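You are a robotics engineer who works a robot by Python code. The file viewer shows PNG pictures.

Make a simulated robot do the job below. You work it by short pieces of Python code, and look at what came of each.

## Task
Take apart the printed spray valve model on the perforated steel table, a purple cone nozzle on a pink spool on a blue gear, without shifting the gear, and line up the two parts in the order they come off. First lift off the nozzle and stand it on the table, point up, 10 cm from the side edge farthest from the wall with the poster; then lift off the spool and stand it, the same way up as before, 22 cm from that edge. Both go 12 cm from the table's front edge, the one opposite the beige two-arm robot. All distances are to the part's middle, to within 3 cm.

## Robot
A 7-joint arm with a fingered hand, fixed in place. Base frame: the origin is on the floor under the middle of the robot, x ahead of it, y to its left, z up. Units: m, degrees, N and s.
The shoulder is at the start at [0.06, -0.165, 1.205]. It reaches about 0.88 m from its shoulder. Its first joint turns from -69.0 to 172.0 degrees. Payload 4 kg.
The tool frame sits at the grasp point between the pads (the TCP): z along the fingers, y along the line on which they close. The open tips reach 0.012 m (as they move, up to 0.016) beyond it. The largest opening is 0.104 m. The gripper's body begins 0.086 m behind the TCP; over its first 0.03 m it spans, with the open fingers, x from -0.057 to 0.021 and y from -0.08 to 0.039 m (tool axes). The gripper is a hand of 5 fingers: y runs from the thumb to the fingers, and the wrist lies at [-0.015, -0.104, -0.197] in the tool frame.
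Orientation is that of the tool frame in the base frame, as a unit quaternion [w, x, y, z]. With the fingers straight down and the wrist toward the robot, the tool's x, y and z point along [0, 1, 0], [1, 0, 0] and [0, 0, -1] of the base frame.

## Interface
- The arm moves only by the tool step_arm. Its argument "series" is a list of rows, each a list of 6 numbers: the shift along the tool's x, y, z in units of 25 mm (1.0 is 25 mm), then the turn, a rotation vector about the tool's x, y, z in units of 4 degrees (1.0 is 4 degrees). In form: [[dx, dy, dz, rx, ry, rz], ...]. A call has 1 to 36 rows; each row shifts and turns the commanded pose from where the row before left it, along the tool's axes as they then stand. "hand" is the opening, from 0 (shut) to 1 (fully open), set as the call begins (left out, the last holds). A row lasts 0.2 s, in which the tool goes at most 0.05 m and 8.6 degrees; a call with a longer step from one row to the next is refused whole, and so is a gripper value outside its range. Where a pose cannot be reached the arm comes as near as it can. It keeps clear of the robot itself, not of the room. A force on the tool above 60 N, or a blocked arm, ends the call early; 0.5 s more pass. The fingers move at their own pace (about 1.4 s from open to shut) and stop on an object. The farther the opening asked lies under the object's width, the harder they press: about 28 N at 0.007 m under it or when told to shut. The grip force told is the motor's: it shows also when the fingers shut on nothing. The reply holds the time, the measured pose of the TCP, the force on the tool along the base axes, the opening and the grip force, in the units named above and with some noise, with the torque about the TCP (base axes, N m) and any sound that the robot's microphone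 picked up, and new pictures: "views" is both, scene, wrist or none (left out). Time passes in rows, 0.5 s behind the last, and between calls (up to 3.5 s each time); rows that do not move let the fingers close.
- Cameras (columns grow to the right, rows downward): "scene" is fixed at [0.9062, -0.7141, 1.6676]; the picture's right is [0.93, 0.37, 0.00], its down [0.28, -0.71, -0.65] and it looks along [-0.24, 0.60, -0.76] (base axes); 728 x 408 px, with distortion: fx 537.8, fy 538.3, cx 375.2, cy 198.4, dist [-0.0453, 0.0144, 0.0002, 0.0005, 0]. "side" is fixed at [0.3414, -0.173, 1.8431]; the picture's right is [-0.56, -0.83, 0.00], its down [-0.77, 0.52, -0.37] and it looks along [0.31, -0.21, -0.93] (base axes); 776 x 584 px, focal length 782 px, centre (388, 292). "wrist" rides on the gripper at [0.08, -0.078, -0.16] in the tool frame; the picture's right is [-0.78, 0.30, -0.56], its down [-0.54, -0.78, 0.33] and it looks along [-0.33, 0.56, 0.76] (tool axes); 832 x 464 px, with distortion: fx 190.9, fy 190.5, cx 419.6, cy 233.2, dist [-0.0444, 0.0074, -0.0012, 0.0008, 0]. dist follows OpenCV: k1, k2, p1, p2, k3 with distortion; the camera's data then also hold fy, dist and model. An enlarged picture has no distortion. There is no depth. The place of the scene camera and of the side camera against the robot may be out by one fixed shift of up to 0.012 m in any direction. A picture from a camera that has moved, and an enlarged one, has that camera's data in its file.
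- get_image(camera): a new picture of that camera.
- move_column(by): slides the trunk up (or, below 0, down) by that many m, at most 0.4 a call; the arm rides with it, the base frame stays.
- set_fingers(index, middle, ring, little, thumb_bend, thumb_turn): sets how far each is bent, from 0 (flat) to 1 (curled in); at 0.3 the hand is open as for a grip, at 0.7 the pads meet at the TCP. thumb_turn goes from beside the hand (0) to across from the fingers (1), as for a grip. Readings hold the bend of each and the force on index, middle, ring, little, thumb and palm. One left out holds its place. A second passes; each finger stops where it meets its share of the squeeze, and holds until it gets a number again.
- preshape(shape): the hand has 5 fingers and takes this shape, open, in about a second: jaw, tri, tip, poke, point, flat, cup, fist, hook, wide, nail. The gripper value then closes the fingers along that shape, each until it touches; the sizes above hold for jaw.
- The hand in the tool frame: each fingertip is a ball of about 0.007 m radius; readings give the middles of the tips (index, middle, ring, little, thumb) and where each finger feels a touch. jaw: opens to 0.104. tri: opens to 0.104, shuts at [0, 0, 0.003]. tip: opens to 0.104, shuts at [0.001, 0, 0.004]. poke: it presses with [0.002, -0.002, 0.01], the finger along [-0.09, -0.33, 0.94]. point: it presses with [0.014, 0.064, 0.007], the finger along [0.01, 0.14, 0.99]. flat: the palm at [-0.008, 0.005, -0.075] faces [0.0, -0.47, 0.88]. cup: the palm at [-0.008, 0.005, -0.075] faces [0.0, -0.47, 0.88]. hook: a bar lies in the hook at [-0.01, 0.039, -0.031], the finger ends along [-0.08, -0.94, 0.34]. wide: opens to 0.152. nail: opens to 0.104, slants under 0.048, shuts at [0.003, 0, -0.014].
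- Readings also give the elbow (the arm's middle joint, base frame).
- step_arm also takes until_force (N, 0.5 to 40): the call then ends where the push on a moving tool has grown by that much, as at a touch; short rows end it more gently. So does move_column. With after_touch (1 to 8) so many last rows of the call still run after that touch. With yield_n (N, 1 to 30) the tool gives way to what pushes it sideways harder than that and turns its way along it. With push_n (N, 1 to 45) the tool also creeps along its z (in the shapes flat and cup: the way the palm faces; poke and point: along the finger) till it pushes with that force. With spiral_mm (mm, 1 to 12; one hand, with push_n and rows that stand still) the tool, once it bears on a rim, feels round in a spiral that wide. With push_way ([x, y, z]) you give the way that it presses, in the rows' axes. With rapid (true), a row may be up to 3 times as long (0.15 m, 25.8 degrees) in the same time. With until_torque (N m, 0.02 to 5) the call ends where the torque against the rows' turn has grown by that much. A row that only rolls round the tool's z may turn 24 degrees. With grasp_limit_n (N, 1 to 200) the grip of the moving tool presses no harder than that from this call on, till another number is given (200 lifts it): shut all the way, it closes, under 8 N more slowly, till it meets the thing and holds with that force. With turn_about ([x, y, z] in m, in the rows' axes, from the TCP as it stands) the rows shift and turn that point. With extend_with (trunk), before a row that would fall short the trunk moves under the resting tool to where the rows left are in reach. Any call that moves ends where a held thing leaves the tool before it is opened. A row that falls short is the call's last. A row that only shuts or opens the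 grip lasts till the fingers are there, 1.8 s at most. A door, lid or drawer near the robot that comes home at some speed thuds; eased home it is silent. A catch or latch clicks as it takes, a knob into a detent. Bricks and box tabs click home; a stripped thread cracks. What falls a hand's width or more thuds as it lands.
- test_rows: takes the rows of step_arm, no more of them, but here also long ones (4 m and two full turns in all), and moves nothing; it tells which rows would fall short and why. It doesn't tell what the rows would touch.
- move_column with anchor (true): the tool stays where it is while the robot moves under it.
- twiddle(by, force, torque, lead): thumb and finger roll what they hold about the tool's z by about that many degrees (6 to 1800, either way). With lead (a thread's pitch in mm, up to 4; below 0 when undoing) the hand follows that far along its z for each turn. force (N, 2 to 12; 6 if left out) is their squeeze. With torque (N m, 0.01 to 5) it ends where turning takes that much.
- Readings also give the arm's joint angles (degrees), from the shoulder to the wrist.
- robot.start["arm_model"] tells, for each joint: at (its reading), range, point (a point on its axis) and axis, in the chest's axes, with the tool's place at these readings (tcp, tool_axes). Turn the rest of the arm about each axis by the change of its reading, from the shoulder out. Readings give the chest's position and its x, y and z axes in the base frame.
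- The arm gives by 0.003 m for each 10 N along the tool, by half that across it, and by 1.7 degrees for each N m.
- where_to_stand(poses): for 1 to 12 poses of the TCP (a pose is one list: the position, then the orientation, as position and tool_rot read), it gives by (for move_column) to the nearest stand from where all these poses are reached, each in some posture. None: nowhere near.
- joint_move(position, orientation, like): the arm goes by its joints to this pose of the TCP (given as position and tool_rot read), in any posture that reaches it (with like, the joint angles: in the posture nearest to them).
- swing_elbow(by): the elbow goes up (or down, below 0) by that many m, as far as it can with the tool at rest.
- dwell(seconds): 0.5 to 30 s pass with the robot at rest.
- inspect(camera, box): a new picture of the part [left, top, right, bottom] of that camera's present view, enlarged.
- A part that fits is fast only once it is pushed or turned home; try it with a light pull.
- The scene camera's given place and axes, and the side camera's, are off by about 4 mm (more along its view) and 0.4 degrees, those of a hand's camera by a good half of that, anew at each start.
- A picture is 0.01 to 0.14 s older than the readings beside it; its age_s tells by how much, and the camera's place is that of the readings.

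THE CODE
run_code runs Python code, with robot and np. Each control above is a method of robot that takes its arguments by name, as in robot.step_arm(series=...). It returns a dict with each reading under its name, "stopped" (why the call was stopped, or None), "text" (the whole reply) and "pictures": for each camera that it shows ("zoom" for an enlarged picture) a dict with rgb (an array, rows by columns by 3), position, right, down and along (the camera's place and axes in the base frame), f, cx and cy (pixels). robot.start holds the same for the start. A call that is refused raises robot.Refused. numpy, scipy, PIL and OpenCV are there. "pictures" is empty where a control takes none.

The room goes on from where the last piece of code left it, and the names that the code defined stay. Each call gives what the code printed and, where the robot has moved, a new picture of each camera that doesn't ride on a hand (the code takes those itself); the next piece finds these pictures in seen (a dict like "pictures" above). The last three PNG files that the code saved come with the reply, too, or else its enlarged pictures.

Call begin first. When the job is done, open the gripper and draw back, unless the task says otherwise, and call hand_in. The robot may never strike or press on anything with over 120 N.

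Request:
begin()

```text
The code runs in /workdir/runs/start0.
t: 0.0
position: [0.3019, -0.4257, 1.1912]
tool_rot: [0.0, 0.707, 0.707, 0.0]
ft_force: [0.1, 0.2, 0.1]
moment: [0.02, 0.03, 0.03]
gripper_width: 0.1035
grasp_force: 0.1
shape: jaw
bend: [0.3, 0.3, 0.3, 0.3, 0.3, 0.97]
finger forces: [0.0, 0.0, 0.0, 0.1, 0.0, 0.1]
fingertips: [[0.0054, 0.0586, 0.0031], [-0.0119, 0.0594, 0.0038], [-0.0285, 0.0574, -0.0006], [-0.0425, 0.0564, -0.019], [0.0007, -0.0595, 0.0017]]
joint angles: [69.0, 124.5, -42.6, 122.1, 112.4, -71.1, 6.8]
elbow: [-0.104, -0.4534, 1.2852]
trunk travel left (down, up): [-0.7, 0.21]
chest position: [0.0007, -0.004, 1.2066]
chest axes: [[1.0, -0.0002, 0.0001], [0.0002, 1.0, 0.0039], [-0.0001, -0.0039, 1.0]]
at 0 s; pictures: scene, side
```

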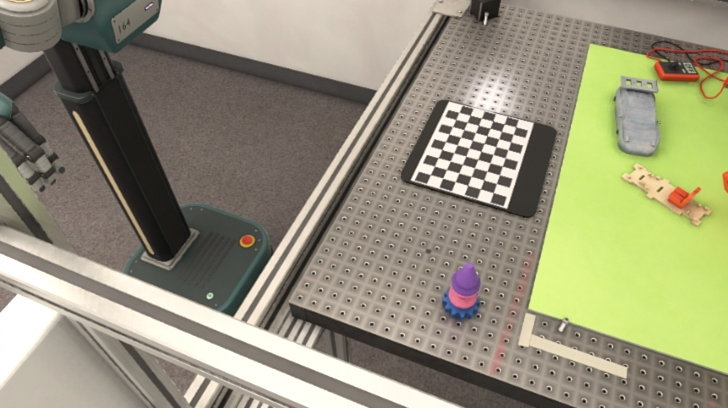

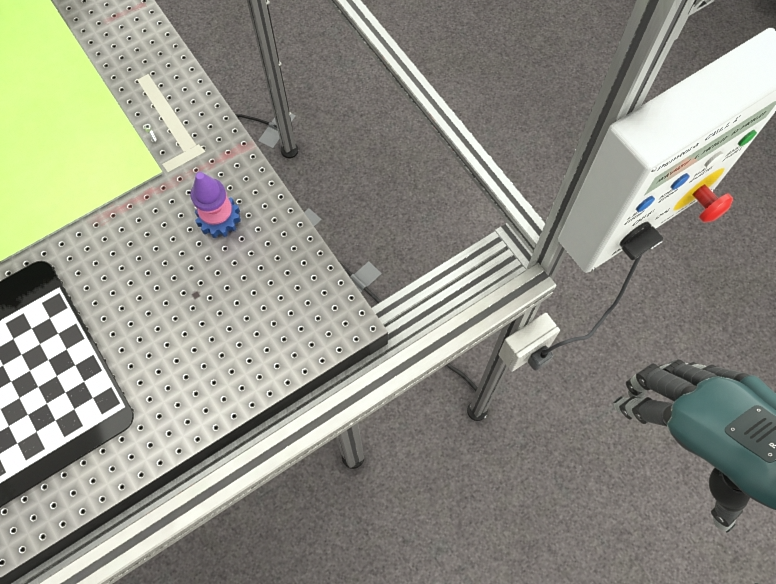

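```python
import numpy as np
from PIL import Image
s=robot.start
print(s.keys())
for k,v in s['pictures'].items():
    print(k,{a:b for a,b in v.items() if a!='rgb'})
print(s['arm_model'])
w=robot.get_image(camera='wrist')
print(w['text'])
p=w['pictures']['wrist']
print({a:b for a,b in p.items() if a!='rgb'})
Image.fromarray(p['rgb']).save('w0.png')
z=robot.inspect(camera='scene',box=[410,240,520,340])
Image.fromarray(z['pictures']['zoom']['rgb']).save('z1.png')
print({a:b for a,b in z['pictures']['zoom'].items() if a!='rgb'},z['pictures']['zoom']['rgb'].shape)
z2=robot.inspect(camera='side',box=[160,150,280,250])
Image.fromarray(z2['pictures']['zoom']['rgb']).save('z2.png')
print({a:b for a,b in z2['pictures']['zoom'].items() if a!='rgb'},z2['pictures']['zoom']['rgb'].shape)
```

```text
dict_keys(['stopped', 'text', 't', 'position', 'tool_rot', 'ft_force', 'moment', 'gripper_width', 'grasp_force', 'shape', 'bend', 'finger forces', 'fingertips', 'joint angles', 'elbow', 'trunk travel left (down, up)', 'chest position', 'chest axes', 'pictures', 'arm_model'])
scene {'position': array([ 0.9062, -0.7141,  1.6676]), 'right': array([0.9289, 0.3703, 0.    ]), 'down': array([ 0.2815, -0.7062, -0.6497]), 'along': array([-0.2406,  0.6035, -0.7602]), 'f': 537.8, 'cx': 375.2, 'cy': 198.4, 'fy': 538.3, 'dist': array([-0.0453,  0.0144,  0.0002,  0.0005,  0.    ]), 'model': 'radial', 'age_s': 0.035}
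wrist {'position': array([ 0.226 , -0.3451,  1.3516]), 'right': array([ 0.2967, -0.7758,  0.5569]), 'down': array([-0.7764, -0.5355, -0.3323]), 'along': array([ 0.5561, -0.3339, -0.7612]), 'f': 190.9, 'cx': 419.6, 'cy': 233.2, 'fy': 190.5, 'dist': array([-0.0444,  0.0074, -0.0012,  0.0008,  0.    ]), 'model': 'radial', 'age_s': 0.043}
side {'position': array([ 0.3414, -0.173 ,  1.8431]), 'right': array([-0.557 , -0.8305,  0.    ]), 'down': array([-0.7721,  0.5178, -0.3685]), 'along': array([ 0.3061, -0.2053, -0.9296]), 'f': 782.3, 'cx': 388.0, 'cy': 292.0, 'age_s': 0.054}
{'at': [69.05, 124.46, -42.59, 122.09, 112.39, -71.08, 6.78], 'range': [[-66.0, 170.0], [-23.0, 147.0], [-147.0, 147.0], [2.0, 144.0], [-164.0, 164.0], [-115.0, 115.0], [-172.0, 172.0]], 'point': [[0.0601, -0.0903, 0.0003], [0.0601, -0.1603, 0.0005], [0.0062, -0.2443, 0.0215], [-0.1039, -0.448, 0.0802], [-0.0077, -0.4543, 0.1202], [0.198, -0.4293, 0.1867], [0.2311, -0.4296, 0.1427]], 'axis': [[0.0, -1.0, 0.0039], [-0.3576, -0.0036, -0.9339], [-0.5284, -0.8238, 0.2055], [-0.3249, 0.4198, 0.8474], [0.9452, 0.1148, 0.3055], [0.0951, -0.9924, 0.0786], [0.6018, -0.0055, -0.7986]], 'slides': [False, False, False, False, False, False, False], 'tcp': [0.3024, -0.4157, -0.0107], 'tool_axes': [[-0.0008, 1.0, -0.0076], [1.0, 0.0008, 0.0], [0.0, -0.0076, -1.0]]}
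taken
{'position': array([ 0.226 , -0.3451,  1.3516]), 'right': array([ 0.2967, -0.7758,  0.5569]), 'down': array([-0.7764, -0.5355, -0.3323]), 'along': array([ 0.5561, -0.3339, -0.7612]), 'f': 190.9, 'cx': 419.6, 'cy': 233.2, 'fy': 190.5, 'dist': array([-0.0444,  0.0074, -0.0012,  0.0008,  0.    ]), 'model': 'radial', 'age_s': 0.043}
{'position': array([ 0.9062, -0.7141,  1.6676]), 'right': array([0.9289, 0.3703, 0.    ]), 'down': array([ 0.2815, -0.7062, -0.6497]), 'along': array([-0.2406,  0.6035, -0.7602]), 'f': 2181.8, 'cx': -2.1, 'cy': -168.9, 'age_s': 0.035} (409, 728, 3)
{'position': array([ 0.3414, -0.173 ,  1.8431]), 'right': array([-0.557 , -0.8305,  0.    ]), 'down': array([-0.7721,  0.5178, -0.3685]), 'along': array([ 0.3061, -0.2053, -0.9296]), 'f': 4568.6, 'cx': 1369.1, 'cy': 829.3, 'age_s': 0.054} (584, 776, 3)
at 0 s; pictures: w0.png, z1.png, z2.png
```

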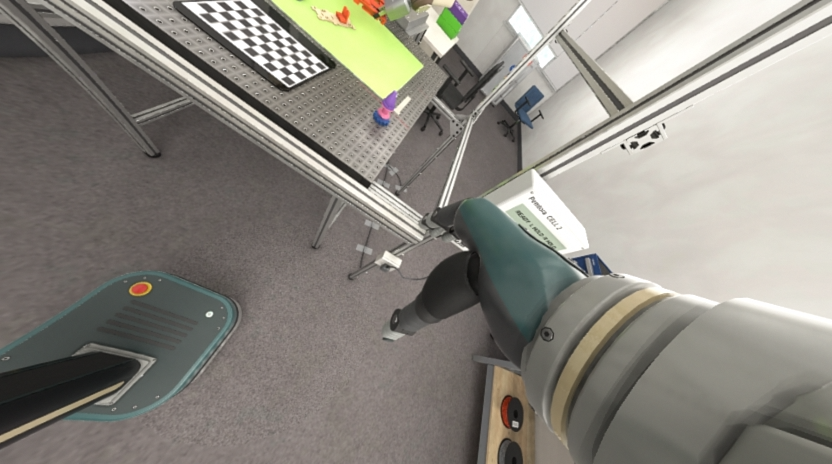

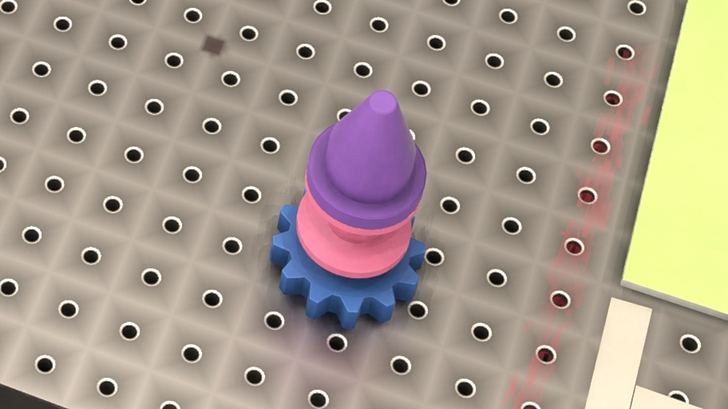

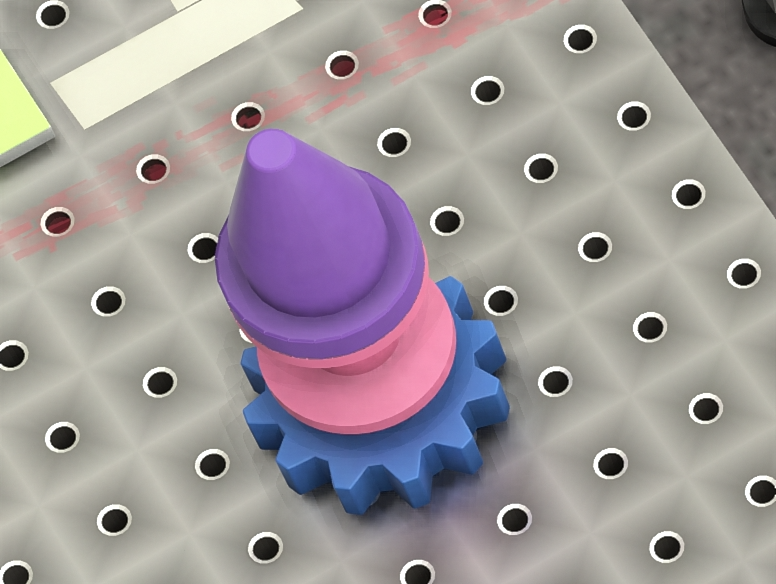

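```python
def zoom(cam,box,name):
    z=robot.inspect(camera=cam,box=box)
    p=z['pictures']['zoom']
    Image.fromarray(p['rgb']).save(name)
    return p
a=zoom('wrist',[280,0,520,135],'z1.png')
b=zoom('wrist',[500,0,832,200],'z2.png')
c=zoom('scene',[364,0,728,204],'z3.png')
```

```text
at 0 s; pictures: z1.png, z2.png, z3.png
```

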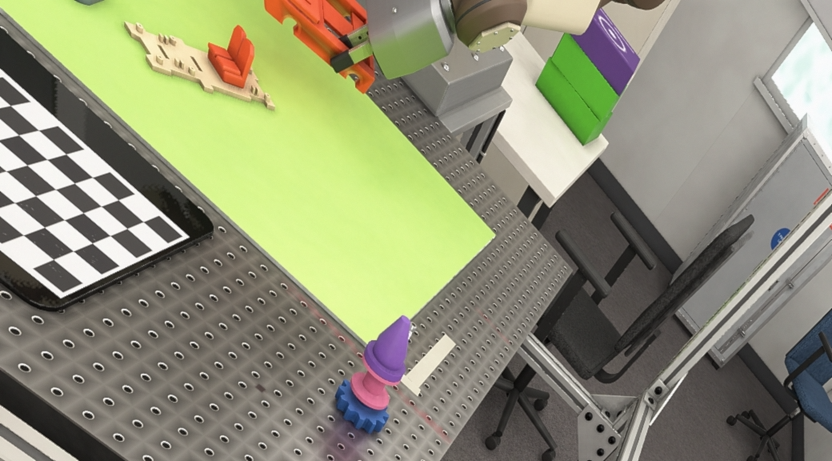

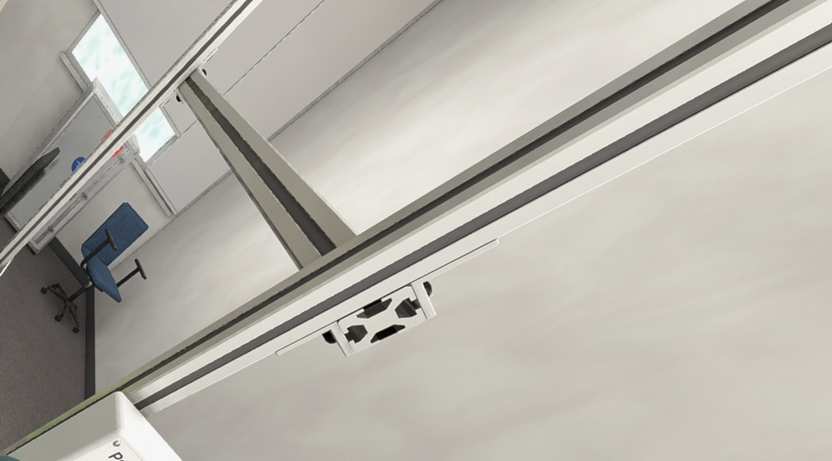

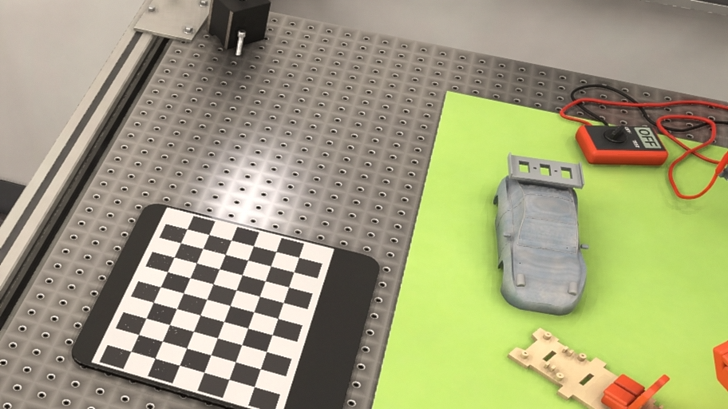

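```python
import cv2
from scipy.spatial.transform import Rotation as Rot
def ray(p,u,v):
    f=p['f']; fy=p.get('fy',f)
    if 'dist' in p:
        K=np.array([[f,0,p['cx']],[0,fy,p['cy']],[0,0,1]])
        x,y=cv2.undistortPointsIter(np.array([[[u,v]]],float),K,np.array(p['dist']),None,None,(3,100,1e-9))[0,0]
    else:
        x,y=(u-p['cx'])/f,(v-p['cy'])/fy
    d=np.array(p['right'])*x+np.array(p['down'])*y+np.array(p['along'])
    return np.array(p['position']),d/np.linalg.norm(d)
def tri(*obs):
    A=np.zeros((3,3));b=np.zeros(3);rs=[ray(*o) for o in obs]
    for o,d in rs:
        M=np.eye(3)-np.outer(d,d);A+=M;b+=M@o
    X=np.linalg.solve(A,b)
    return X.round(4),[round(float(np.linalg.norm(np.cross(X-o,d))),4) for o,d in rs]
def onz(p,u,v,z):
    o,d=ray(p,u,v);return (o+d*(z-o[2])/d[2]).round(4)
def proj(p,X):
    d=np.array(X,float)-p['position'];x=d@p['right']/(d@p['along']);y=d@p['down']/(d@p['along'])
    if 'dist' in p:
        k1,k2,p1,p2,k3=p['dist'];r2=x*x+y*y;k=1+k1*r2+k2*r2*r2
        x,y=x*k+2*p1*x*y+p2*(r2+2*x*x),y*k+p1*(r2+2*y*y)+2*p2*x*y
    return np.array([p['cx']+p['f']*x,p['cy']+p.get('fy',p['f'])*y])
SC=s['pictures']['scene'];SD=s['pictures']['side'];W0=p
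zs=z['pictures']['zoom'];zd=z2['pictures']['zoom']
print('tip',tri((zs,383,102),(zd,271,150)))
print('corner',tri((SC,290,303),(SD,387,334)))
print('mat corner',tri((zs,622,284),(zd,51,127)))
print('spot',tri((SC,428,251),(SD,195,295)))
print('tape',tri((zs,611,297),(zd,51,83)))
a=zoom('scene',[250,250,370,370],'z1.png')
b=zoom('side',[330,200,590,400],'z2.png')
c=zoom('scene',[0,160,364,408],'z3.png')
```

```text
tip (array([ 0.8739, -0.2531,  1.0019]), [0.001, 0.001])
corner (array([ 0.6103, -0.3523,  0.8799]), [0.0004, 0.0004])
mat corner (array([ 0.9799, -0.2233,  0.889 ]), [0.0014, 0.0014])
spot (array([ 0.792 , -0.1724,  0.888 ]), [0.0016, 0.0016])
tape (array([ 0.9799, -0.2314,  0.8974]), [0.0066, 0.0066])
at 0 s; pictures: z1.png, z2.png, z3.png
```

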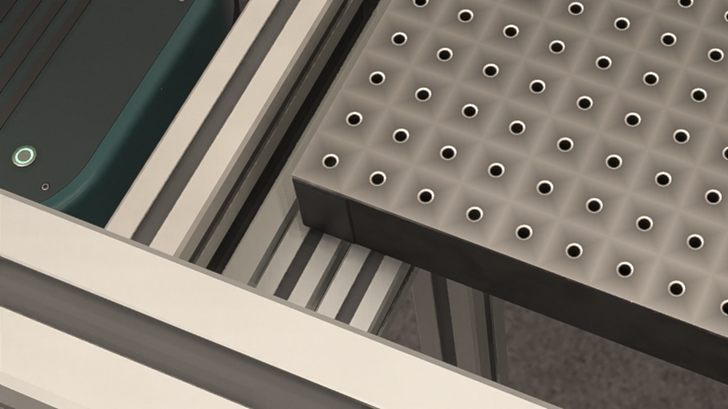

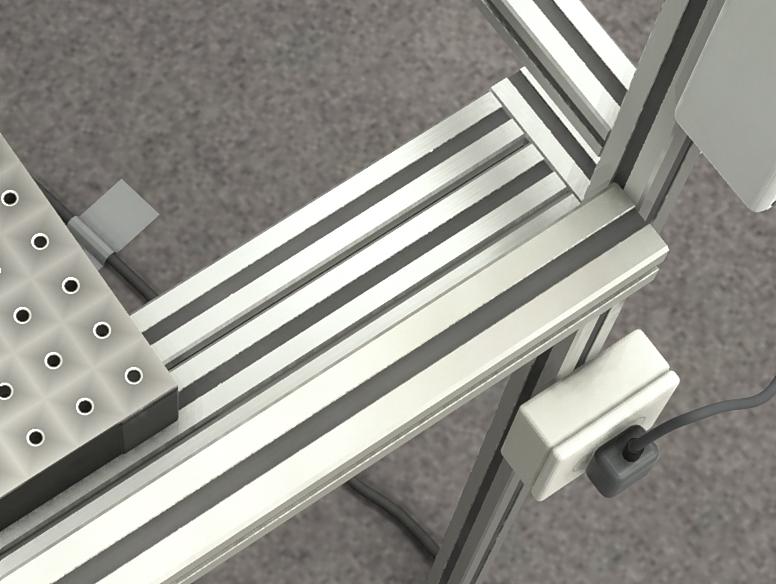

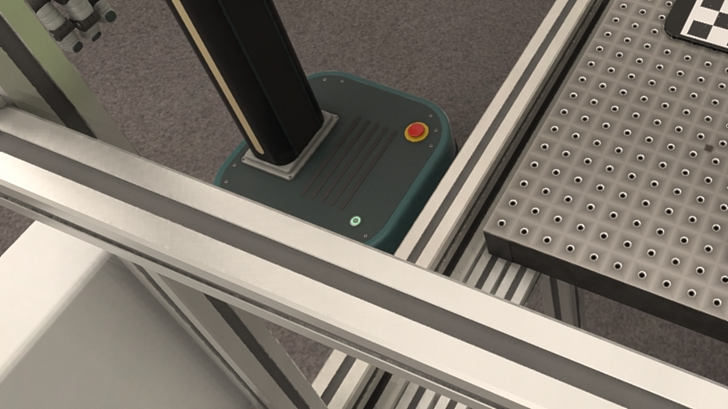

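```python
print('corner',tri((a,293,179),(b,177,387)))
print('hole1',tri((a,330,161),(b,134,376)))
print('hole2',tri((a,377,178),(b,102,330)))
print('hole3',tri((a,426,196),(b,71,285)))
print('hole4',tri((a,474,214),(b,40,241)))
print('hole5',tri((a,524,232),(b,10,198)))
print('hole y2',tri((a,354,119),(b,85,406)))
print('hole y3',tri((a,377,78),(b,36,437)))
for z_ in (0.88,0.885):
    print(z_)
    for nm,pp,uv in [('side edge',SD,(387,334)),('side edge',SD,(156,0)),('front',SD,(0,540)),('sc',SC,(290,303)),('sc side',SC,(560,403)),('sc front',SC,(445,20)),('rail end',SD,(553,283)),('post',SD,(540,265))]:
        print(nm,onz(pp,*uv,z_))
print(zs['f'],zs['cx'],zs['cy'])
```

```text
corner (array([ 0.6101, -0.3539,  0.8834]), [0.0009, 0.0009])
hole1 (array([ 0.6238, -0.3402,  0.8874]), [0.001, 0.001])
hole2 (array([ 0.6495, -0.3403,  0.8879]), [0.0011, 0.0011])
hole3 (array([ 0.6754, -0.3404,  0.8877]), [0.0009, 0.0009])
hole4 (array([ 0.701 , -0.3405,  0.8877]), [0.0011, 0.0011])
hole5 (array([ 0.7267, -0.3404,  0.8875]), [0.0009, 0.0009])
hole y2 (array([ 0.6241, -0.3147,  0.8875]), [0.001, 0.001])
hole y3 (array([ 0.6241, -0.289 ,  0.8876]), [0.0009, 0.0009])
0.88
side edge [ 0.6106 -0.352   0.88  ]
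side edge [ 1.2649 -0.3582  0.88  ]
front [0.6521 0.1682 0.88  ]
sc [ 0.6101 -0.3526  0.88  ]
sc side [ 1.0544 -0.3547  0.88  ]
sc front [0.5973 0.5712 0.88  ]
rail end [ 0.547  -0.5752  0.88  ]
post [ 0.5772 -0.5769  0.88  ]
0.885
side edge [ 0.6092 -0.3511  0.885 ]
side edge [ 1.2601 -0.3572  0.885 ]
front [0.6505 0.1665 0.885 ]
sc [ 0.612  -0.3549  0.885 ]
sc side [ 1.0535 -0.357   0.885 ]
sc front [0.5992 0.563  0.885 ]
rail end [ 0.5459 -0.5731  0.885 ]
post [ 0.576  -0.5748  0.885 ]
2181.8 -2.1 -168.9
at 0 s; pictures: none, as the robot has not moved
```

```python
A1=zoom('scene',[402,256,523,324],'z1.png')
A2=zoom('side',[152,156,281,253],'z2.png')
A3=zoom('wrist',[335,80,435,136],'z3.png')
for q in (A1,A2,A3): print(q['f'],q['cx'],q['cy'],q['rgb'].shape)
print(onz(SC,405,178,0.887),onz(SC,530,215,0.887),onz(SD,130,425,0.887),onz(SD,45,263,0.887))
```

```text
3205.1 -158.6 -343.0 (409, 728, 3)
4705.9 1419.7 818.4 (584, 776, 3)
1463.0 691.3 1214.4 (461, 832, 3)
[ 0.6942 -0.0235  0.887 ] [ 0.9426 -0.0252  0.887 ] [ 0.6869 -0.0221  0.887 ] [ 0.9457 -0.0272  0.887 ]
at 0 s; pictures: z1.png, z2.png, z3.png
```

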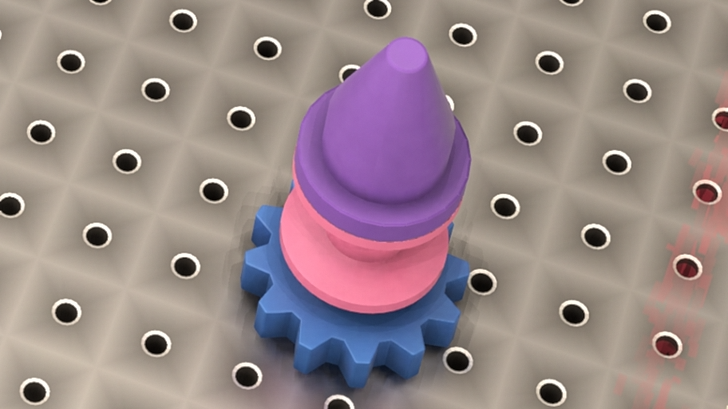

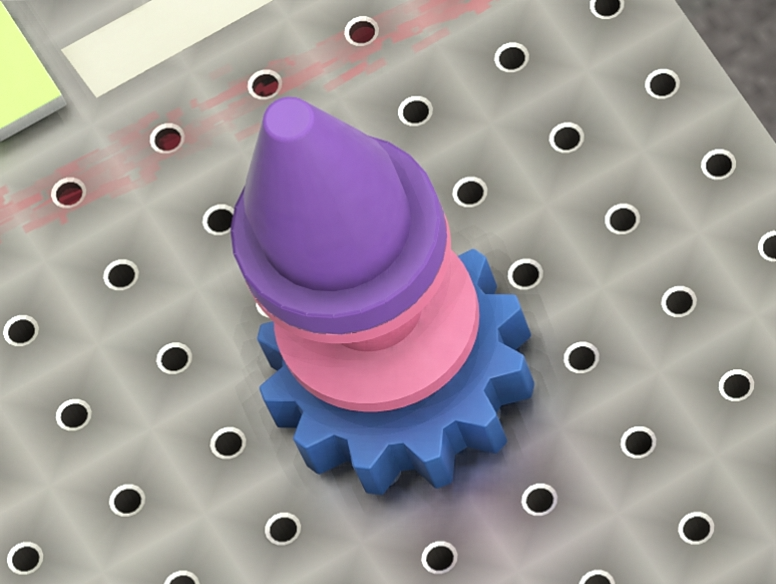

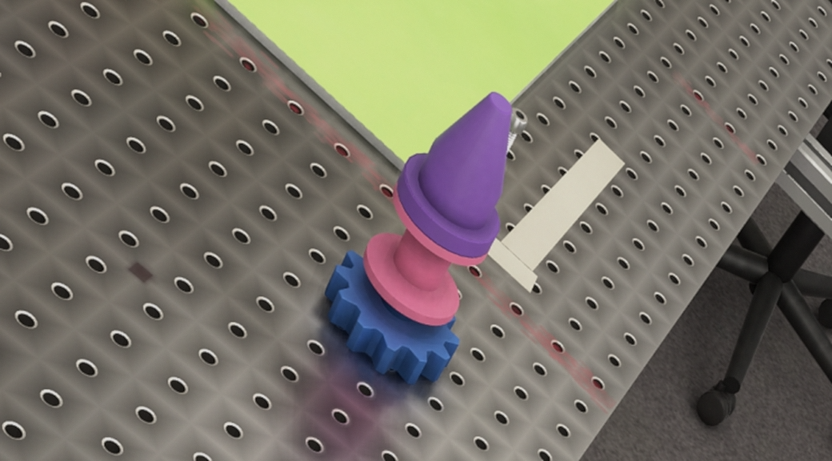

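```python
def q2R(q): return Rot.from_quat([q[1],q[2],q[3],q[0]]).as_matrix()
def R2q(R):
    q=Rot.from_matrix(R).as_quat();return [float(q[3]),float(q[0]),float(q[1]),float(q[2])]
def ori(th,ph,pit=0):
    t,f=np.radians([th,ph])
    zz=np.array([np.sin(t)*np.cos(f),np.sin(t)*np.sin(f),-np.cos(t)]);yy=np.array([np.sin(f),-np.cos(f),0])
    R=np.stack([np.cross(yy,zz),yy,zz],1)
    return R@Rot.from_euler('x',pit,degrees=True).as_matrix()
last=dict(s)
def upd(r):
    global last
    if 'position' in r: last=r
    return r
def cur(): return np.array(last['position'],float),q2R(last['tool_rot'])
def rows_to(P,R,step=0.02,ang=5,P0=None,R0=None,n=None):
    if P0 is None: P0,R0=cur()
    P=np.array(P,float);rv=Rot.from_matrix(R0.T@R).as_rotvec()
    if n is None: n=int(max(1,np.ceil(np.linalg.norm(P-P0)/step),np.ceil(np.degrees(np.linalg.norm(rv))/ang)))
    rows=[];Rc=R0
    for i in range(n):
        d=Rc.T@((P-P0)/n)/0.025
        rows.append([float(x) for x in (*d,*(np.degrees(rv/n)/4))])
        Rc=Rc@Rot.from_rotvec(rv/n).as_matrix()
    return rows
def brief(r):
    print({k:(np.round(r[k],4).tolist() if k not in('stopped',) else r[k]) for k in ('stopped','position','ft_force','gripper_width','grasp_force','finger forces','joint angles','elbow') if k in r})
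def goto(P,R,step=0.02,ang=5,**kw):
    rows=rows_to(P,R,step,ang)
    for i in range(0,len(rows),36):
        r=upd(robot.step_arm(series=rows[i:i+36],**kw))
        if r['stopped']: break
    brief(r)
    Pn,Rn=cur();print('err mm',((Pn-P)*1000).round(1),'deg',round(np.degrees(np.linalg.norm(Rot.from_matrix(R.T@Rn).as_rotvec())),2))
    return r
for th in (30,40,50,60,70):
    t=np.radians(th);ph=-6+np.degrees(np.arctan2(0.104,0.197*np.sin(t)+0.015*np.cos(t)))
    R=ori(th,ph)
    r=robot.where_to_stand(poses=[[0.874,-0.253,zz]+R2q(R) for zz in (0.92,0.96,1.02)])
    print(th,round(ph),r['text'])
print(robot.test_rows(series=rows_to([0.55,-0.22,1.17],ori(60,25)))['text'])
```

```text
30 37 by: None
40 31 by: None
50 27 by: None
60 24 by: -0.1
70 23 by: -0.2
every row is in reach
fingertips at the last pose, as now bent (base frame): [[0.58, -0.268, 1.174], [0.573, -0.272, 1.159], [0.563, -0.277, 1.146], [0.54, -0.285, 1.143], [0.527, -0.163, 1.17]]
at 0 s; pictures: scene, side
```

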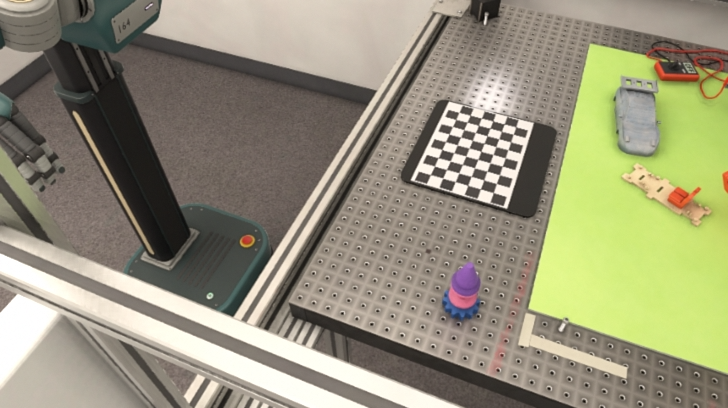

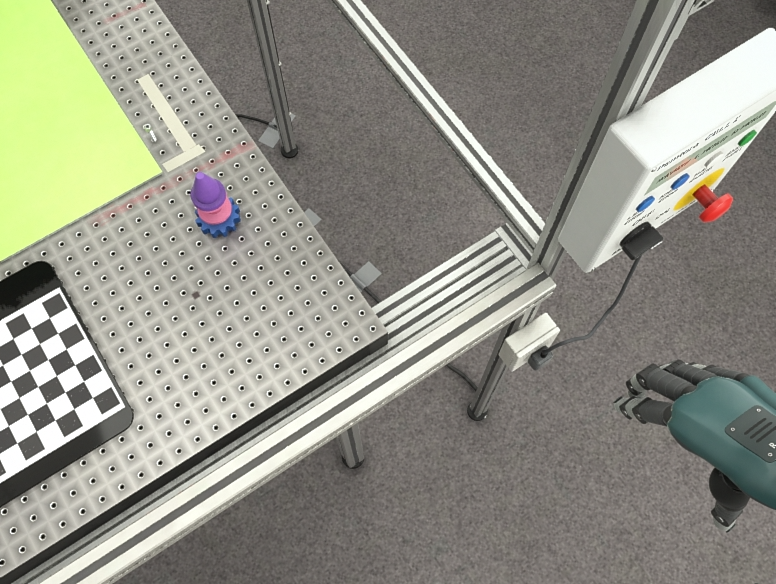

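```python
r=goto([0.55,-0.22,1.17],ori(60,25),step=0.02,ang=4)
def wimg(name='w.png'):
    p=robot.get_image(camera='wrist')['pictures']['wrist'];Image.fromarray(p['rgb']).save(name);return p
W1=wimg()
```

```text
{'stopped': None, 'position': [0.5506, -0.2184, 1.1702], 'ft_force': [0.0, 0.4, 0.2], 'gripper_width': 0.1037, 'grasp_force': 0.1, 'finger forces': [0.0, 0.0, 0.0, 0.0, 0.1, 0.0], 'joint angles': [55.1, 60.1, -38.0, 135.2, 26.3, -95.1, 134.3], 'elbow': [0.2169, -0.4553, 1.1136]}
err mm [0.6 1.6 0.2] deg 0.12
at 6 s; pictures: scene, side, w.png
```

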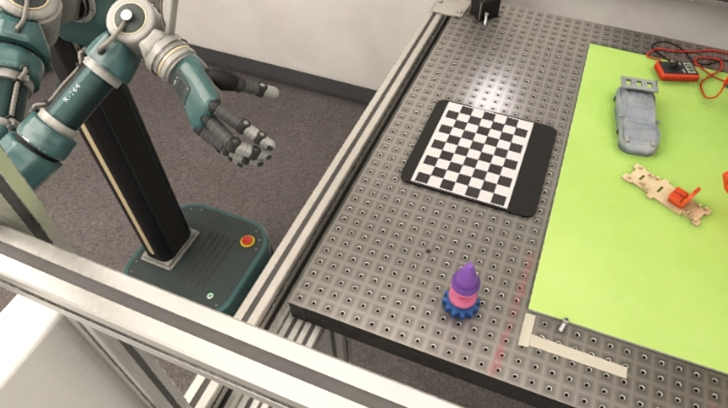

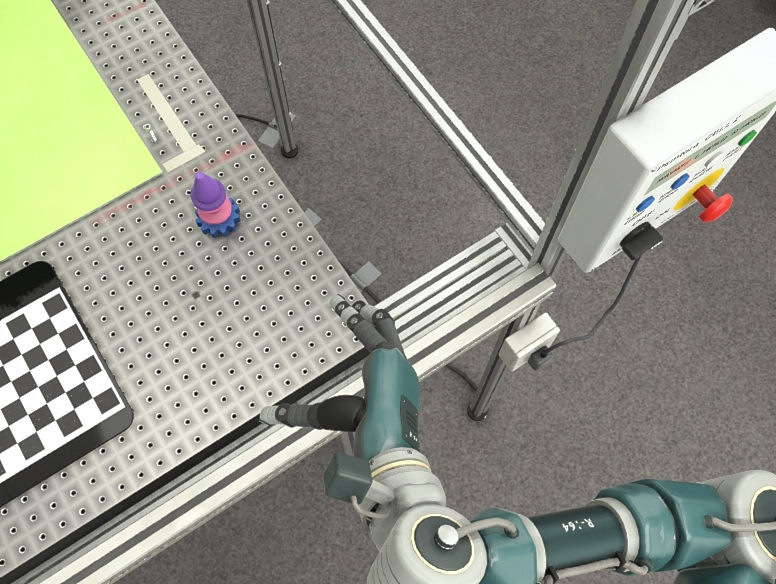

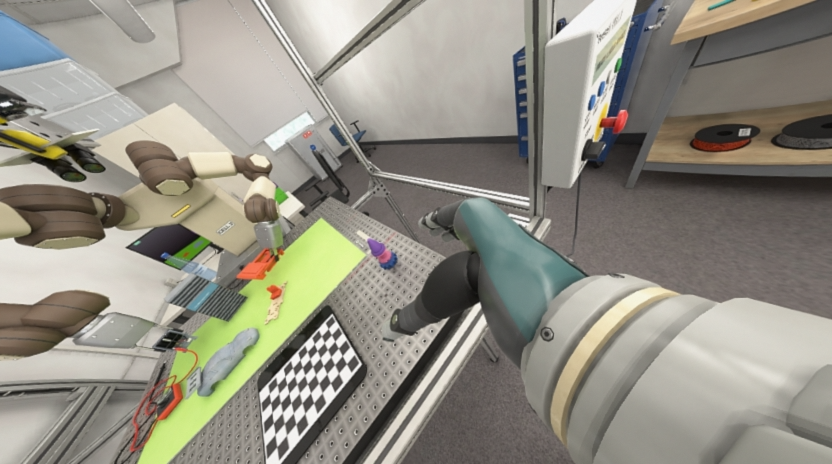

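```python
P=[0.50,-0.08,1.2];R=ori(75,75)
t=robot.test_rows(series=rows_to(P,R));print(t['text'])
if 'every row' in t['text']:
    r=goto(P,R,step=0.02,ang=4)
    W2=wimg()
```

```text
every row is in reach
fingertips at the last pose, as now bent (base frame): [[0.557, -0.09, 1.205], [0.558, -0.093, 1.188], [0.555, -0.101, 1.173], [0.548, -0.122, 1.163], [0.444, -0.062, 1.199]]
{'stopped': None, 'position': [0.4994, -0.0801, 1.1996], 'ft_force': [0.2, 0.0, 0.8], 'gripper_width': 0.1037, 'grasp_force': 0.1, 'finger forces': [0.0, 0.1, 0.0, 0.0, 0.0, 0.1], 'joint angles': [45.3, 68.4, -32.4, 133.6, 56.3, -38.7, 111.9], 'elbow': [0.1688, -0.4776, 1.1233]}
err mm [-0.6 -0.1 -0.4] deg 0.24
at 9 s; pictures: scene, side, w.png
```

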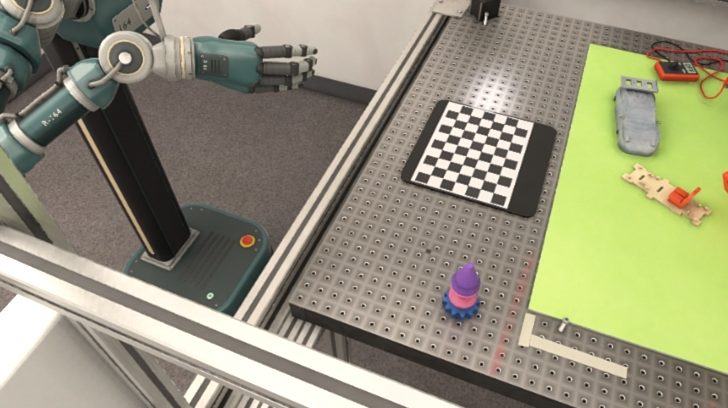

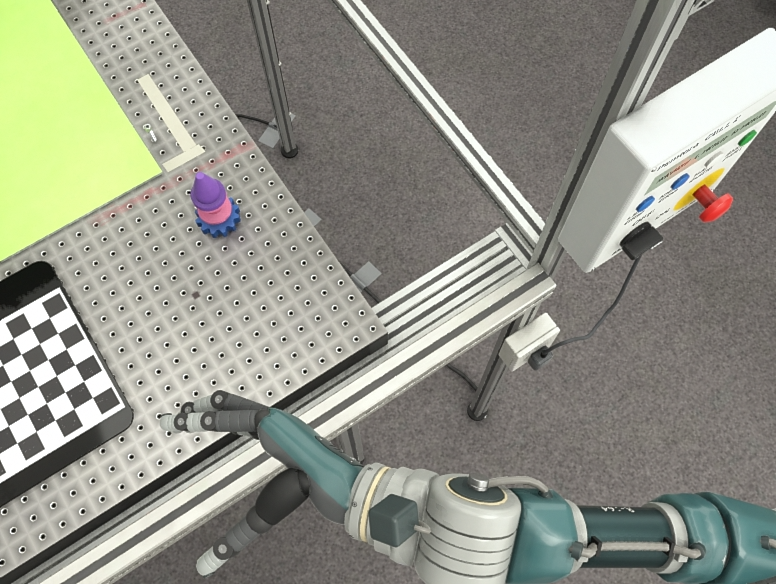

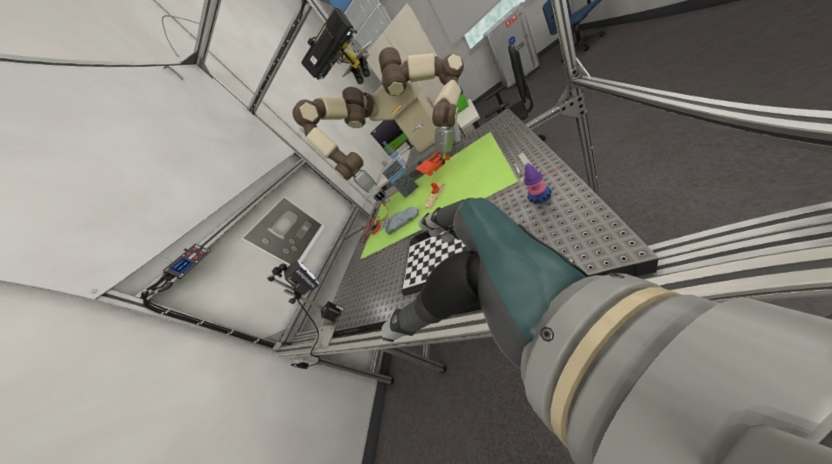

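```python
am=s['arm_model']
def fk(q):
    T=np.eye(4);pts=[]
    for i in range(7):
        p_=np.array(am['point'][i]);a_=np.array(am['axis'][i]);a_=a_/np.linalg.norm(a_)
        pts.append(T[:3,:3]@p_+T[:3,3])
        Ri=Rot.from_rotvec(a_*np.radians(q[i]-am['at'][i])).as_matrix()
        M=np.eye(4);M[:3,:3]=Ri;M[:3,3]=p_-Ri@p_
        T=T@M
    return T[:3,:3]@np.array(am['tcp'])+T[:3,3],T[:3,:3]@np.array(am['tool_axes']).T,np.array(pts)
P_,R_,pts=fk(last['joint angles']);print(P_+last['chest position'],last['position'],last['chest position'])
for e in (2,5,10,15,20,25,30,40):
    q=list(last['joint angles']);q[3]=e
    P_,R_,pts=fk(q);print(e,np.linalg.norm(pts[5]-pts[1]).round(4),(R_.T@(pts[5]-P_)).round(4))
r=goto([0.55,-0.2,1.15],ori(55,25),step=0.02,ang=4)
r=upd(robot.preshape(shape='tip'));print(r['text'])
r=upd(robot.step_arm(series=[[0]*6]*6,hand=0.3));print(r['text'])
W3=wimg()
a=zoom('scene',[150,70,330,200],'z1.png')
b=zoom('side',[240,270,480,470],'z2.png')
```

```text
[ 0.4996228  -0.07694071  1.20124349] [0.4994, -0.0801, 1.1996] [0.0013, -0.0049, 1.2068]
2 0.6607 [-0.015  -0.1045 -0.1973]
5 0.6612 [-0.015  -0.1045 -0.1973]
10 0.6611 [-0.015  -0.1045 -0.1973]
15 0.6597 [-0.015  -0.1045 -0.1973]
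20 0.657 [-0.015  -0.1045 -0.1973]
25 0.6531 [-0.015  -0.1045 -0.1973]
30 0.648 [-0.015  -0.1045 -0.1973]
40 0.634 [-0.015  -0.1045 -0.1973]
{'stopped': None, 'position': [0.5503, -0.2011, 1.1487], 'ft_force': [0.1, -0.2, 0.4], 'gripper_width': 0.1037, 'grasp_force': 0.0, 'finger forces': [0.0, 0.0, 0.1, 0.1, 0.0, 0.1], 'joint angles': [56.6, 56.2, -42.4, 134.7, 25.1, -100.0, 133.2], 'elbow': [0.2356, -0.4385, 1.1138]}
err mm [ 0.3 -1.1 -1.3] deg 0.3
t: 12.8
position: [0.5502, -0.2009, 1.1488]
tool_rot: [-0.1, 0.865, 0.193, 0.453]
ft_force: [0.2, 0.1, -0.2]
moment: [0.04, -0.02, 0.02]
gripper_width: 0.1035
grasp_force: 0.0
shape: tip
bend: [0.31, 0.92, 0.94, 0.93, 0.3, 0.97]
finger forces: [0.0, 0.0, 0.0, 0.1, 0.1, 0.0]
fingertips: [[0.0006, 0.0586, 0.0035], [-0.009, -0.0027, -0.0445], [-0.025, -0.0064, -0.0526], [-0.0374, -0.0088, -0.057], [0.0007, -0.0595, 0.0017]]
joint angles: [56.6, 56.1, -42.4, 134.7, 25.1, -100.0, 133.2]
elbow: [0.2356, -0.4385, 1.1138]
trunk travel left (down, up): [-0.704, 0.206]
chest position: [0.0032, -0.0038, 1.2096]
chest axes: [[1.0, 0.0, -0.002], [0.0, 1.0, 0.003], [0.002, -0.003, 1.0]]
t: 15.4
position: [0.5503, -0.201, 1.1488]
tool_rot: [-0.1, 0.865, 0.193, 0.453]
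ft_force: [-0.1, 1.1, -0.2]
mean force: [0.01, -0.06, 0.03]
moment: [-0.01, -0.01, 0.02]
gripper_width: 0.03
grasp_force: 0.1
shape: tip
bend: [0.57, 0.93, 0.95, 0.96, 0.58, 1.0]
finger forces: [0.0, 0.1, 0.0, 0.0, 0.0, 0.1]
fingertips: [[-0.0006, 0.0226, 0.0038], [-0.009, -0.0044, -0.0467], [-0.0245, -0.0076, -0.0565], [-0.0366, -0.0076, -0.0621], [0.0001, -0.0238, 0.0031]]
joint angles: [56.6, 56.1, -42.4, 134.7, 25.1, -100.0, 133.2]
elbow: [0.2356, -0.4385, 1.1138]
joints allow a turn about the tool's z of: [40.0, -360.0]
trunk travel left (down, up): [-0.704, 0.206]
chest position: [0.0032, -0.0038, 1.2096]
chest axes: [[1.0, 0.0, -0.002], [0.0, 1.0, 0.003], [0.002, -0.003, 1.0]]
at 15 s; pictures: scene, side, w.png, z1.png, z2.png
```

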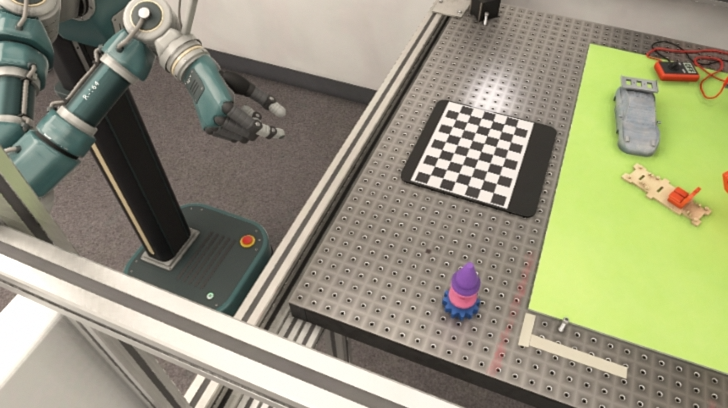

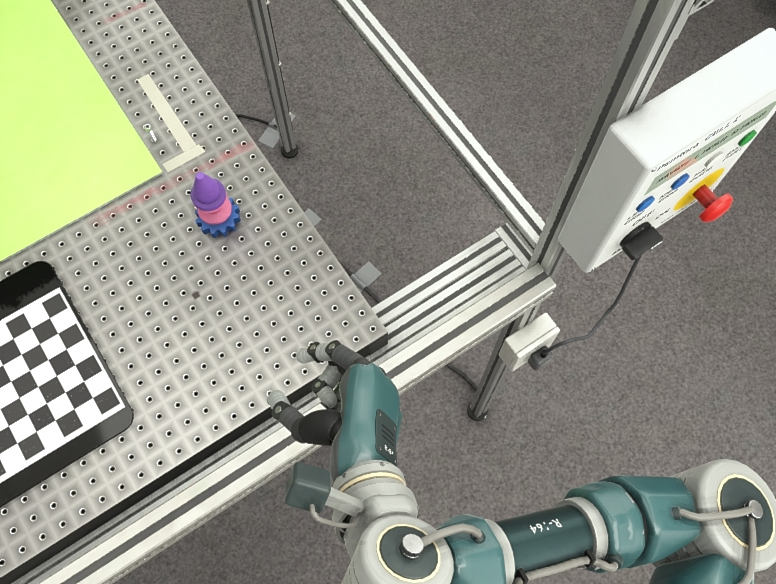

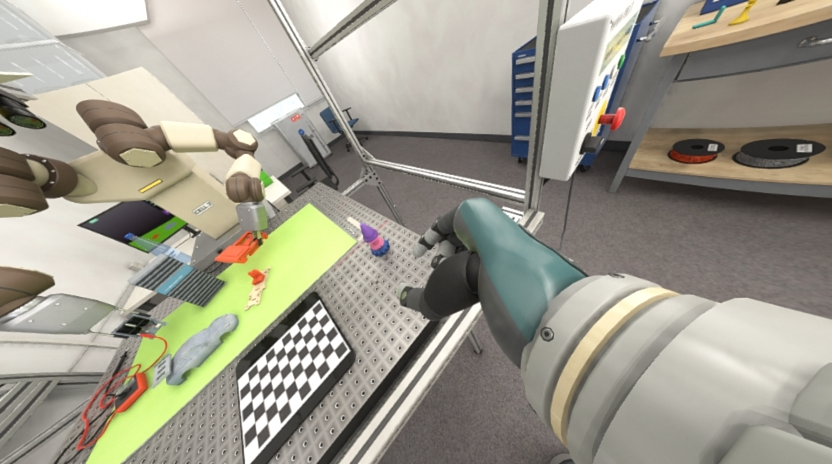

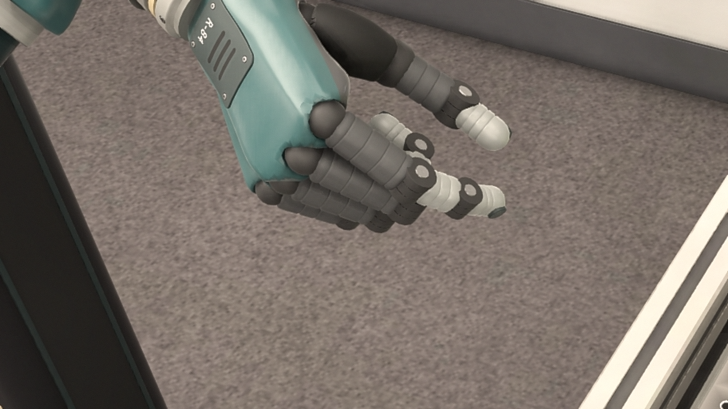

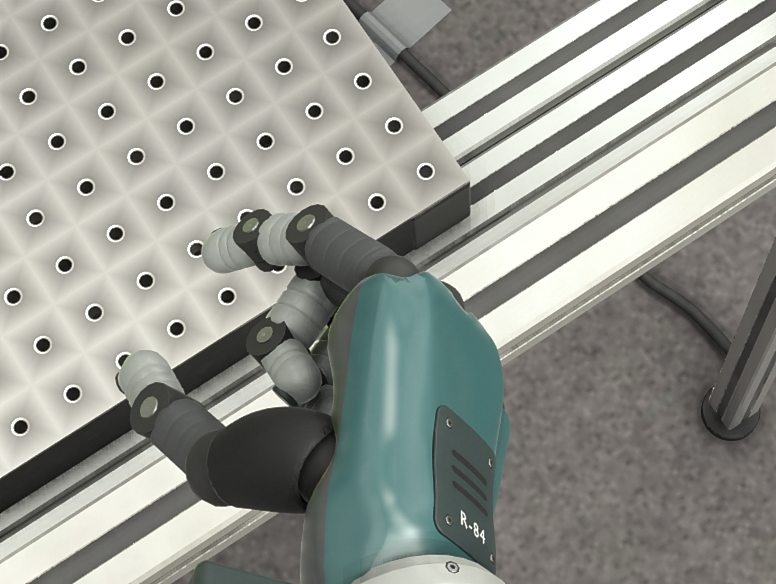

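```python
P0,R0=cur()
ft=np.array(last['fingertips'])
for i in range(5):
    X=P0+R0@ft[i];print(i,X.round(4),proj(a,X).round(),proj(b,X).round(),proj(W3,X).round())
def tool(X): return (R0.T@(X-P0)).round(4)
for nm,pa,pb in [('idx pip',(422,172),(305,223)),('idx dip',(470,191),(251,226)),('th ip',(464,92),(149,406)),('mid dip',(421,145),(264,335))]:
    X,e=tri((a,*pa),(b,*pb));print(nm,X,tool(X),e)
# knuckles: intersect with tool planes x=const
def on_tool_x(p,u,v,x):
    o,d=ray(p,u,v);o=R0.T@(o-P0);d=R0.T@d;return (o+d*(x-o[0])/d[0]).round(4)
for nm,uv,x in [('idx mcp',(325,118),0.013),('mid mcp',(302,160),-0.008),('ring mcp',(283,183),-0.029),('lit mcp',(268,192),-0.048),('mid pip',(405,208),-0.01),('ring pip',(377,217),-0.028),('lit pip',(347,217),-0.044)]:
    print(nm,on_tool_x(a,*uv,x))
c=zoom('wrist',[330,195,490,325],'z3.png')
```

```text
0 [ 0.5624 -0.2203  1.1462] [495. 174.] [206. 259.] [424. 250.]
1 [ 0.509  -0.2154  1.168 ] [391. 103.] [277. 388.] [458. 266.]
2 [ 0.4924 -0.2197  1.1609] [358. 112.] [320. 430.] [479. 276.]
3 [ 0.482  -0.2246  1.1541] [336. 124.] [353. 455.] [494. 282.]
4 [ 0.5426 -0.1783  1.1471] [499. 108.] [123. 381.] [410. 289.]
idx pip [ 0.5472 -0.2511  1.1683] [ 0.0022  0.0441 -0.0308] [0.0013, 0.0013]
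idx dip [ 0.5613 -0.2383  1.1508] [-0.0018  0.0384 -0.0059] [0.0011, 0.0011]
th ip [ 0.528  -0.1817  1.1556] [-0.0012 -0.0269 -0.0138] [0.0014, 0.0014]
mid dip [ 0.5277 -0.2227  1.1549] [-0.0119  0.0101 -0.0278] [0.0012, 0.0012]
idx mcp [ 0.013   0.051  -0.0813]
mid mcp [-0.008   0.0577 -0.0819]
ring mcp [-0.029   0.0529 -0.0827]
lit mcp [-0.048   0.0414 -0.0837]
mid pip [-0.01    0.0584 -0.0332]
ring pip [-0.028   0.0511 -0.0392]
lit pip [-0.044   0.0412 -0.0478]
at 15 s; pictures: z3.png
```

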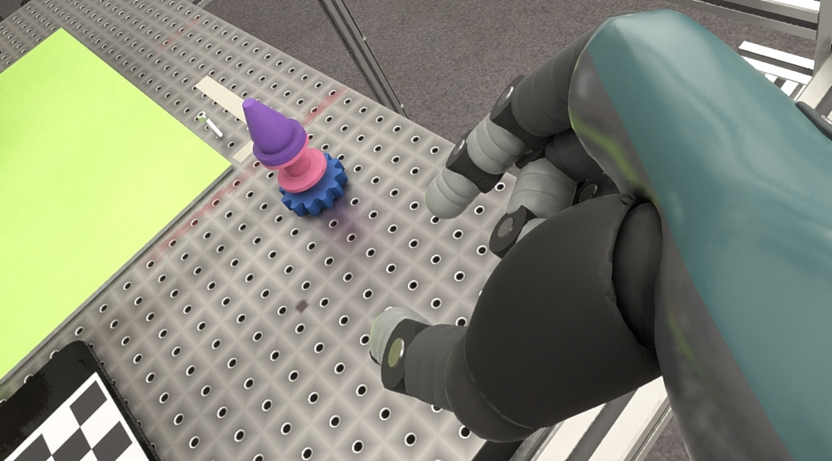

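```python
for i,pa,pb in [(0,(491,200),(222,253)),(4,(494,135),(140,372))]:
    X,e=tri((a,*pa),(b,*pb));print('cam minus true',(X-(P0+R0@ft[i])).round(4),e, proj(c,P0+R0@ft[i]))
for z_ in (0.86,0.88,0.9,0.92,0.95):
    print(z_,onz(SD,553,283,z_)[0],onz(SD,540,264,z_)[0],'|',onz(SC,235,312,z_)[0],onz(SC,258,322,z_)[0])
print('tip by wrist+scene',tri((c,249,104),(A1,405,55)),tri((c,249,104),(A3,498,97)))
r=goto([0.58,-0.2,1.19],ori(50,27),step=0.02,ang=4,hand=0.6)
r=upd(robot.move_column(by=-0.11));brief(r);print(r['chest position'])
for th in (38,42,45,48,52,56):
    t=np.radians(th);ph=-6+np.degrees(np.arctan2(0.104,0.197*np.sin(t)+0.015*np.cos(t)))
    R=ori(th,ph)
    out=[]
    for zz in (0.93,0.975,1.03):
        out.append(robot.test_rows(series=rows_to([0.876,-0.253,zz],R,n=12))['text'].split('\n')[0][:150])
    print(th,round(ph,1),out)
```

```text
cam minus true [ 0.0012 -0.0066 -0.0099] [0.0009, 0.0009] [466.12432467 192.18186925]
cam minus true [ 0.0012 -0.0071 -0.0101] [0.0017, 0.0017] [417.29779948 330.07206216]
0.86 0.5512 0.5833 | 0.5246 0.5698
0.88 0.547 0.5784 | 0.534 0.5781
0.9 0.5427 0.5735 | 0.5435 0.5865
0.92 0.5384 0.5686 | 0.5529 0.5948
0.95 0.532 0.5612 | 0.5671 0.6073
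tip by wrist+scene (array([ 0.8764, -0.2466,  1.0038]), [0.0082, 0.0082]) (array([ 0.8786, -0.2404,  1.0095]), [0.0005, 0.0005])
{'stopped': None, 'position': [0.5797, -0.1983, 1.1916], 'ft_force': [-0.2, -0.7, 0.2], 'gripper_width': 0.0613, 'grasp_force': 0.0, 'finger forces': [0.0, 0.0, 0.1, 0.0, 0.1, 0.0], 'joint angles': [66.7, 50.0, -41.2, 124.8, 32.6, -104.6, 123.1], 'elbow': [0.2759, -0.4144, 1.1336]}
err mm [-0.3  1.7  1.6] deg 0.59
{'stopped': None, 'position': [0.5791, -0.1984, 1.0827], 'ft_force': [0.3, 0.1, -0.4], 'gripper_width': 0.0613, 'grasp_force': 0.0, 'finger forces': [0.0, 0.0, 0.1, 0.0, 0.0, 0.0], 'joint angles': [67.4, 50.5, -42.0, 124.8, 33.0, -104.2, 123.7], 'elbow': [0.2741, -0.4174, 1.0234]}
[0.0036, -0.0035, 1.0978]
38 32.0 ['every row is in reach', 'every row is in reach', 'every row is in reach']
42 30.0 ['every row is in reach', 'every row is in reach', 'every row is in reach']
45 28.8 ['every row is in reach', 'every row is in reach', 'every row is in reach']
48 27.6 ['every row is in reach', 'every row is in reach', 'every row is in reach']
52 26.3 ['every row is in reach', 'every row is in reach', 'every row is in reach']
56 25.2 ['every row is in reach', 'every row is in reach', 'every row is in reach']
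at 18 s; pictures: scene, side
```

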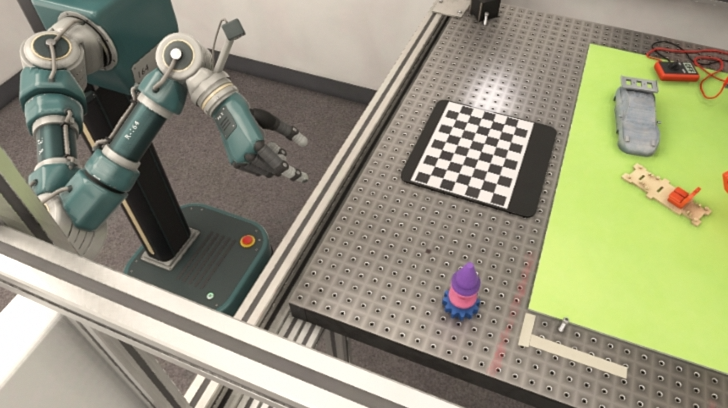

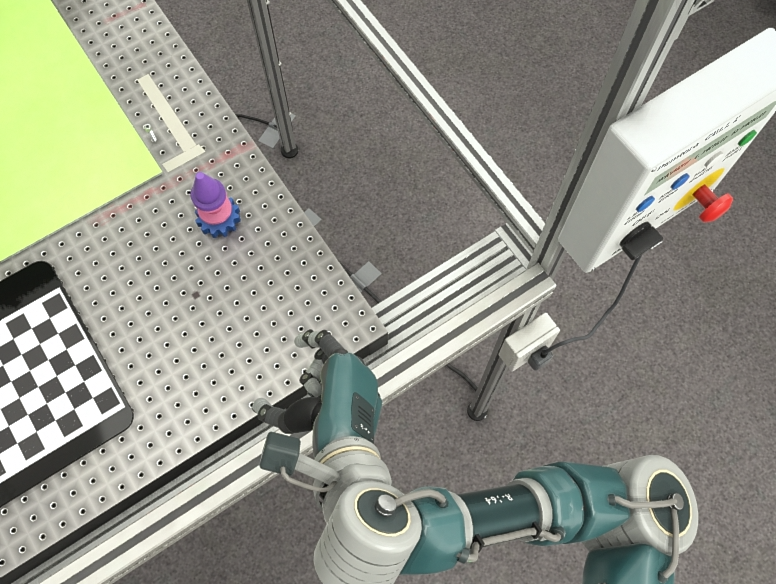

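```python
def wzoom(X,name,half=0.08):
    P,R=cur()
    p=robot.get_image(camera='wrist')['pictures']['wrist']
    u,v=proj(p,X);d=np.linalg.norm(np.array(X)-p['position']);h=max(39,190*half/d);w=h*832/464
    box=[int(max(0,u-w)),int(max(0,v-h)),int(min(832,u+w)),int(min(464,v+h))]
    return zoom('wrist',box,name)
S=np.array([0.873,-0.246,0.955])
RG=ori(45,28)
r=goto([0.68,-0.25,0.99],RG,step=0.015,ang=3)
B1=wzoom(S,'z1.png',0.07)
r=goto([0.79,-0.275,0.99],RG,step=0.012,ang=3)
B2=wzoom(S,'z2.png',0.07)
```

```text
{'stopped': None, 'position': [0.681, -0.2495, 0.9908], 'ft_force': [0.6, -0.5, 0.2], 'gripper_width': 0.0613, 'grasp_force': 0.1, 'finger forces': [0.1, 0.0, 0.0, 0.1, 0.0, 0.1], 'joint angles': [61.3, 49.7, -47.0, 103.2, 28.0, -82.4, 114.1], 'elbow': [0.2686, -0.4133, 0.9976]}
err mm [1.  0.5 0.8] deg 0.19
{'stopped': None, 'position': [0.7906, -0.2753, 0.9877], 'ft_force': [-0.1, 0.6, 0.4], 'gripper_width': 0.0613, 'grasp_force': 0.0, 'finger forces': [0.1, 0.0, 0.1, 0.1, 0.0, 0.1], 'joint angles': [69.1, 38.0, -48.7, 73.8, 27.0, -69.0, 102.7], 'elbow': [0.3252, -0.3629, 1.0147]}
err mm [ 0.6 -0.3 -2.3] deg 0.19
at 23 s; pictures: scene, side, z1.png, z2.png
```

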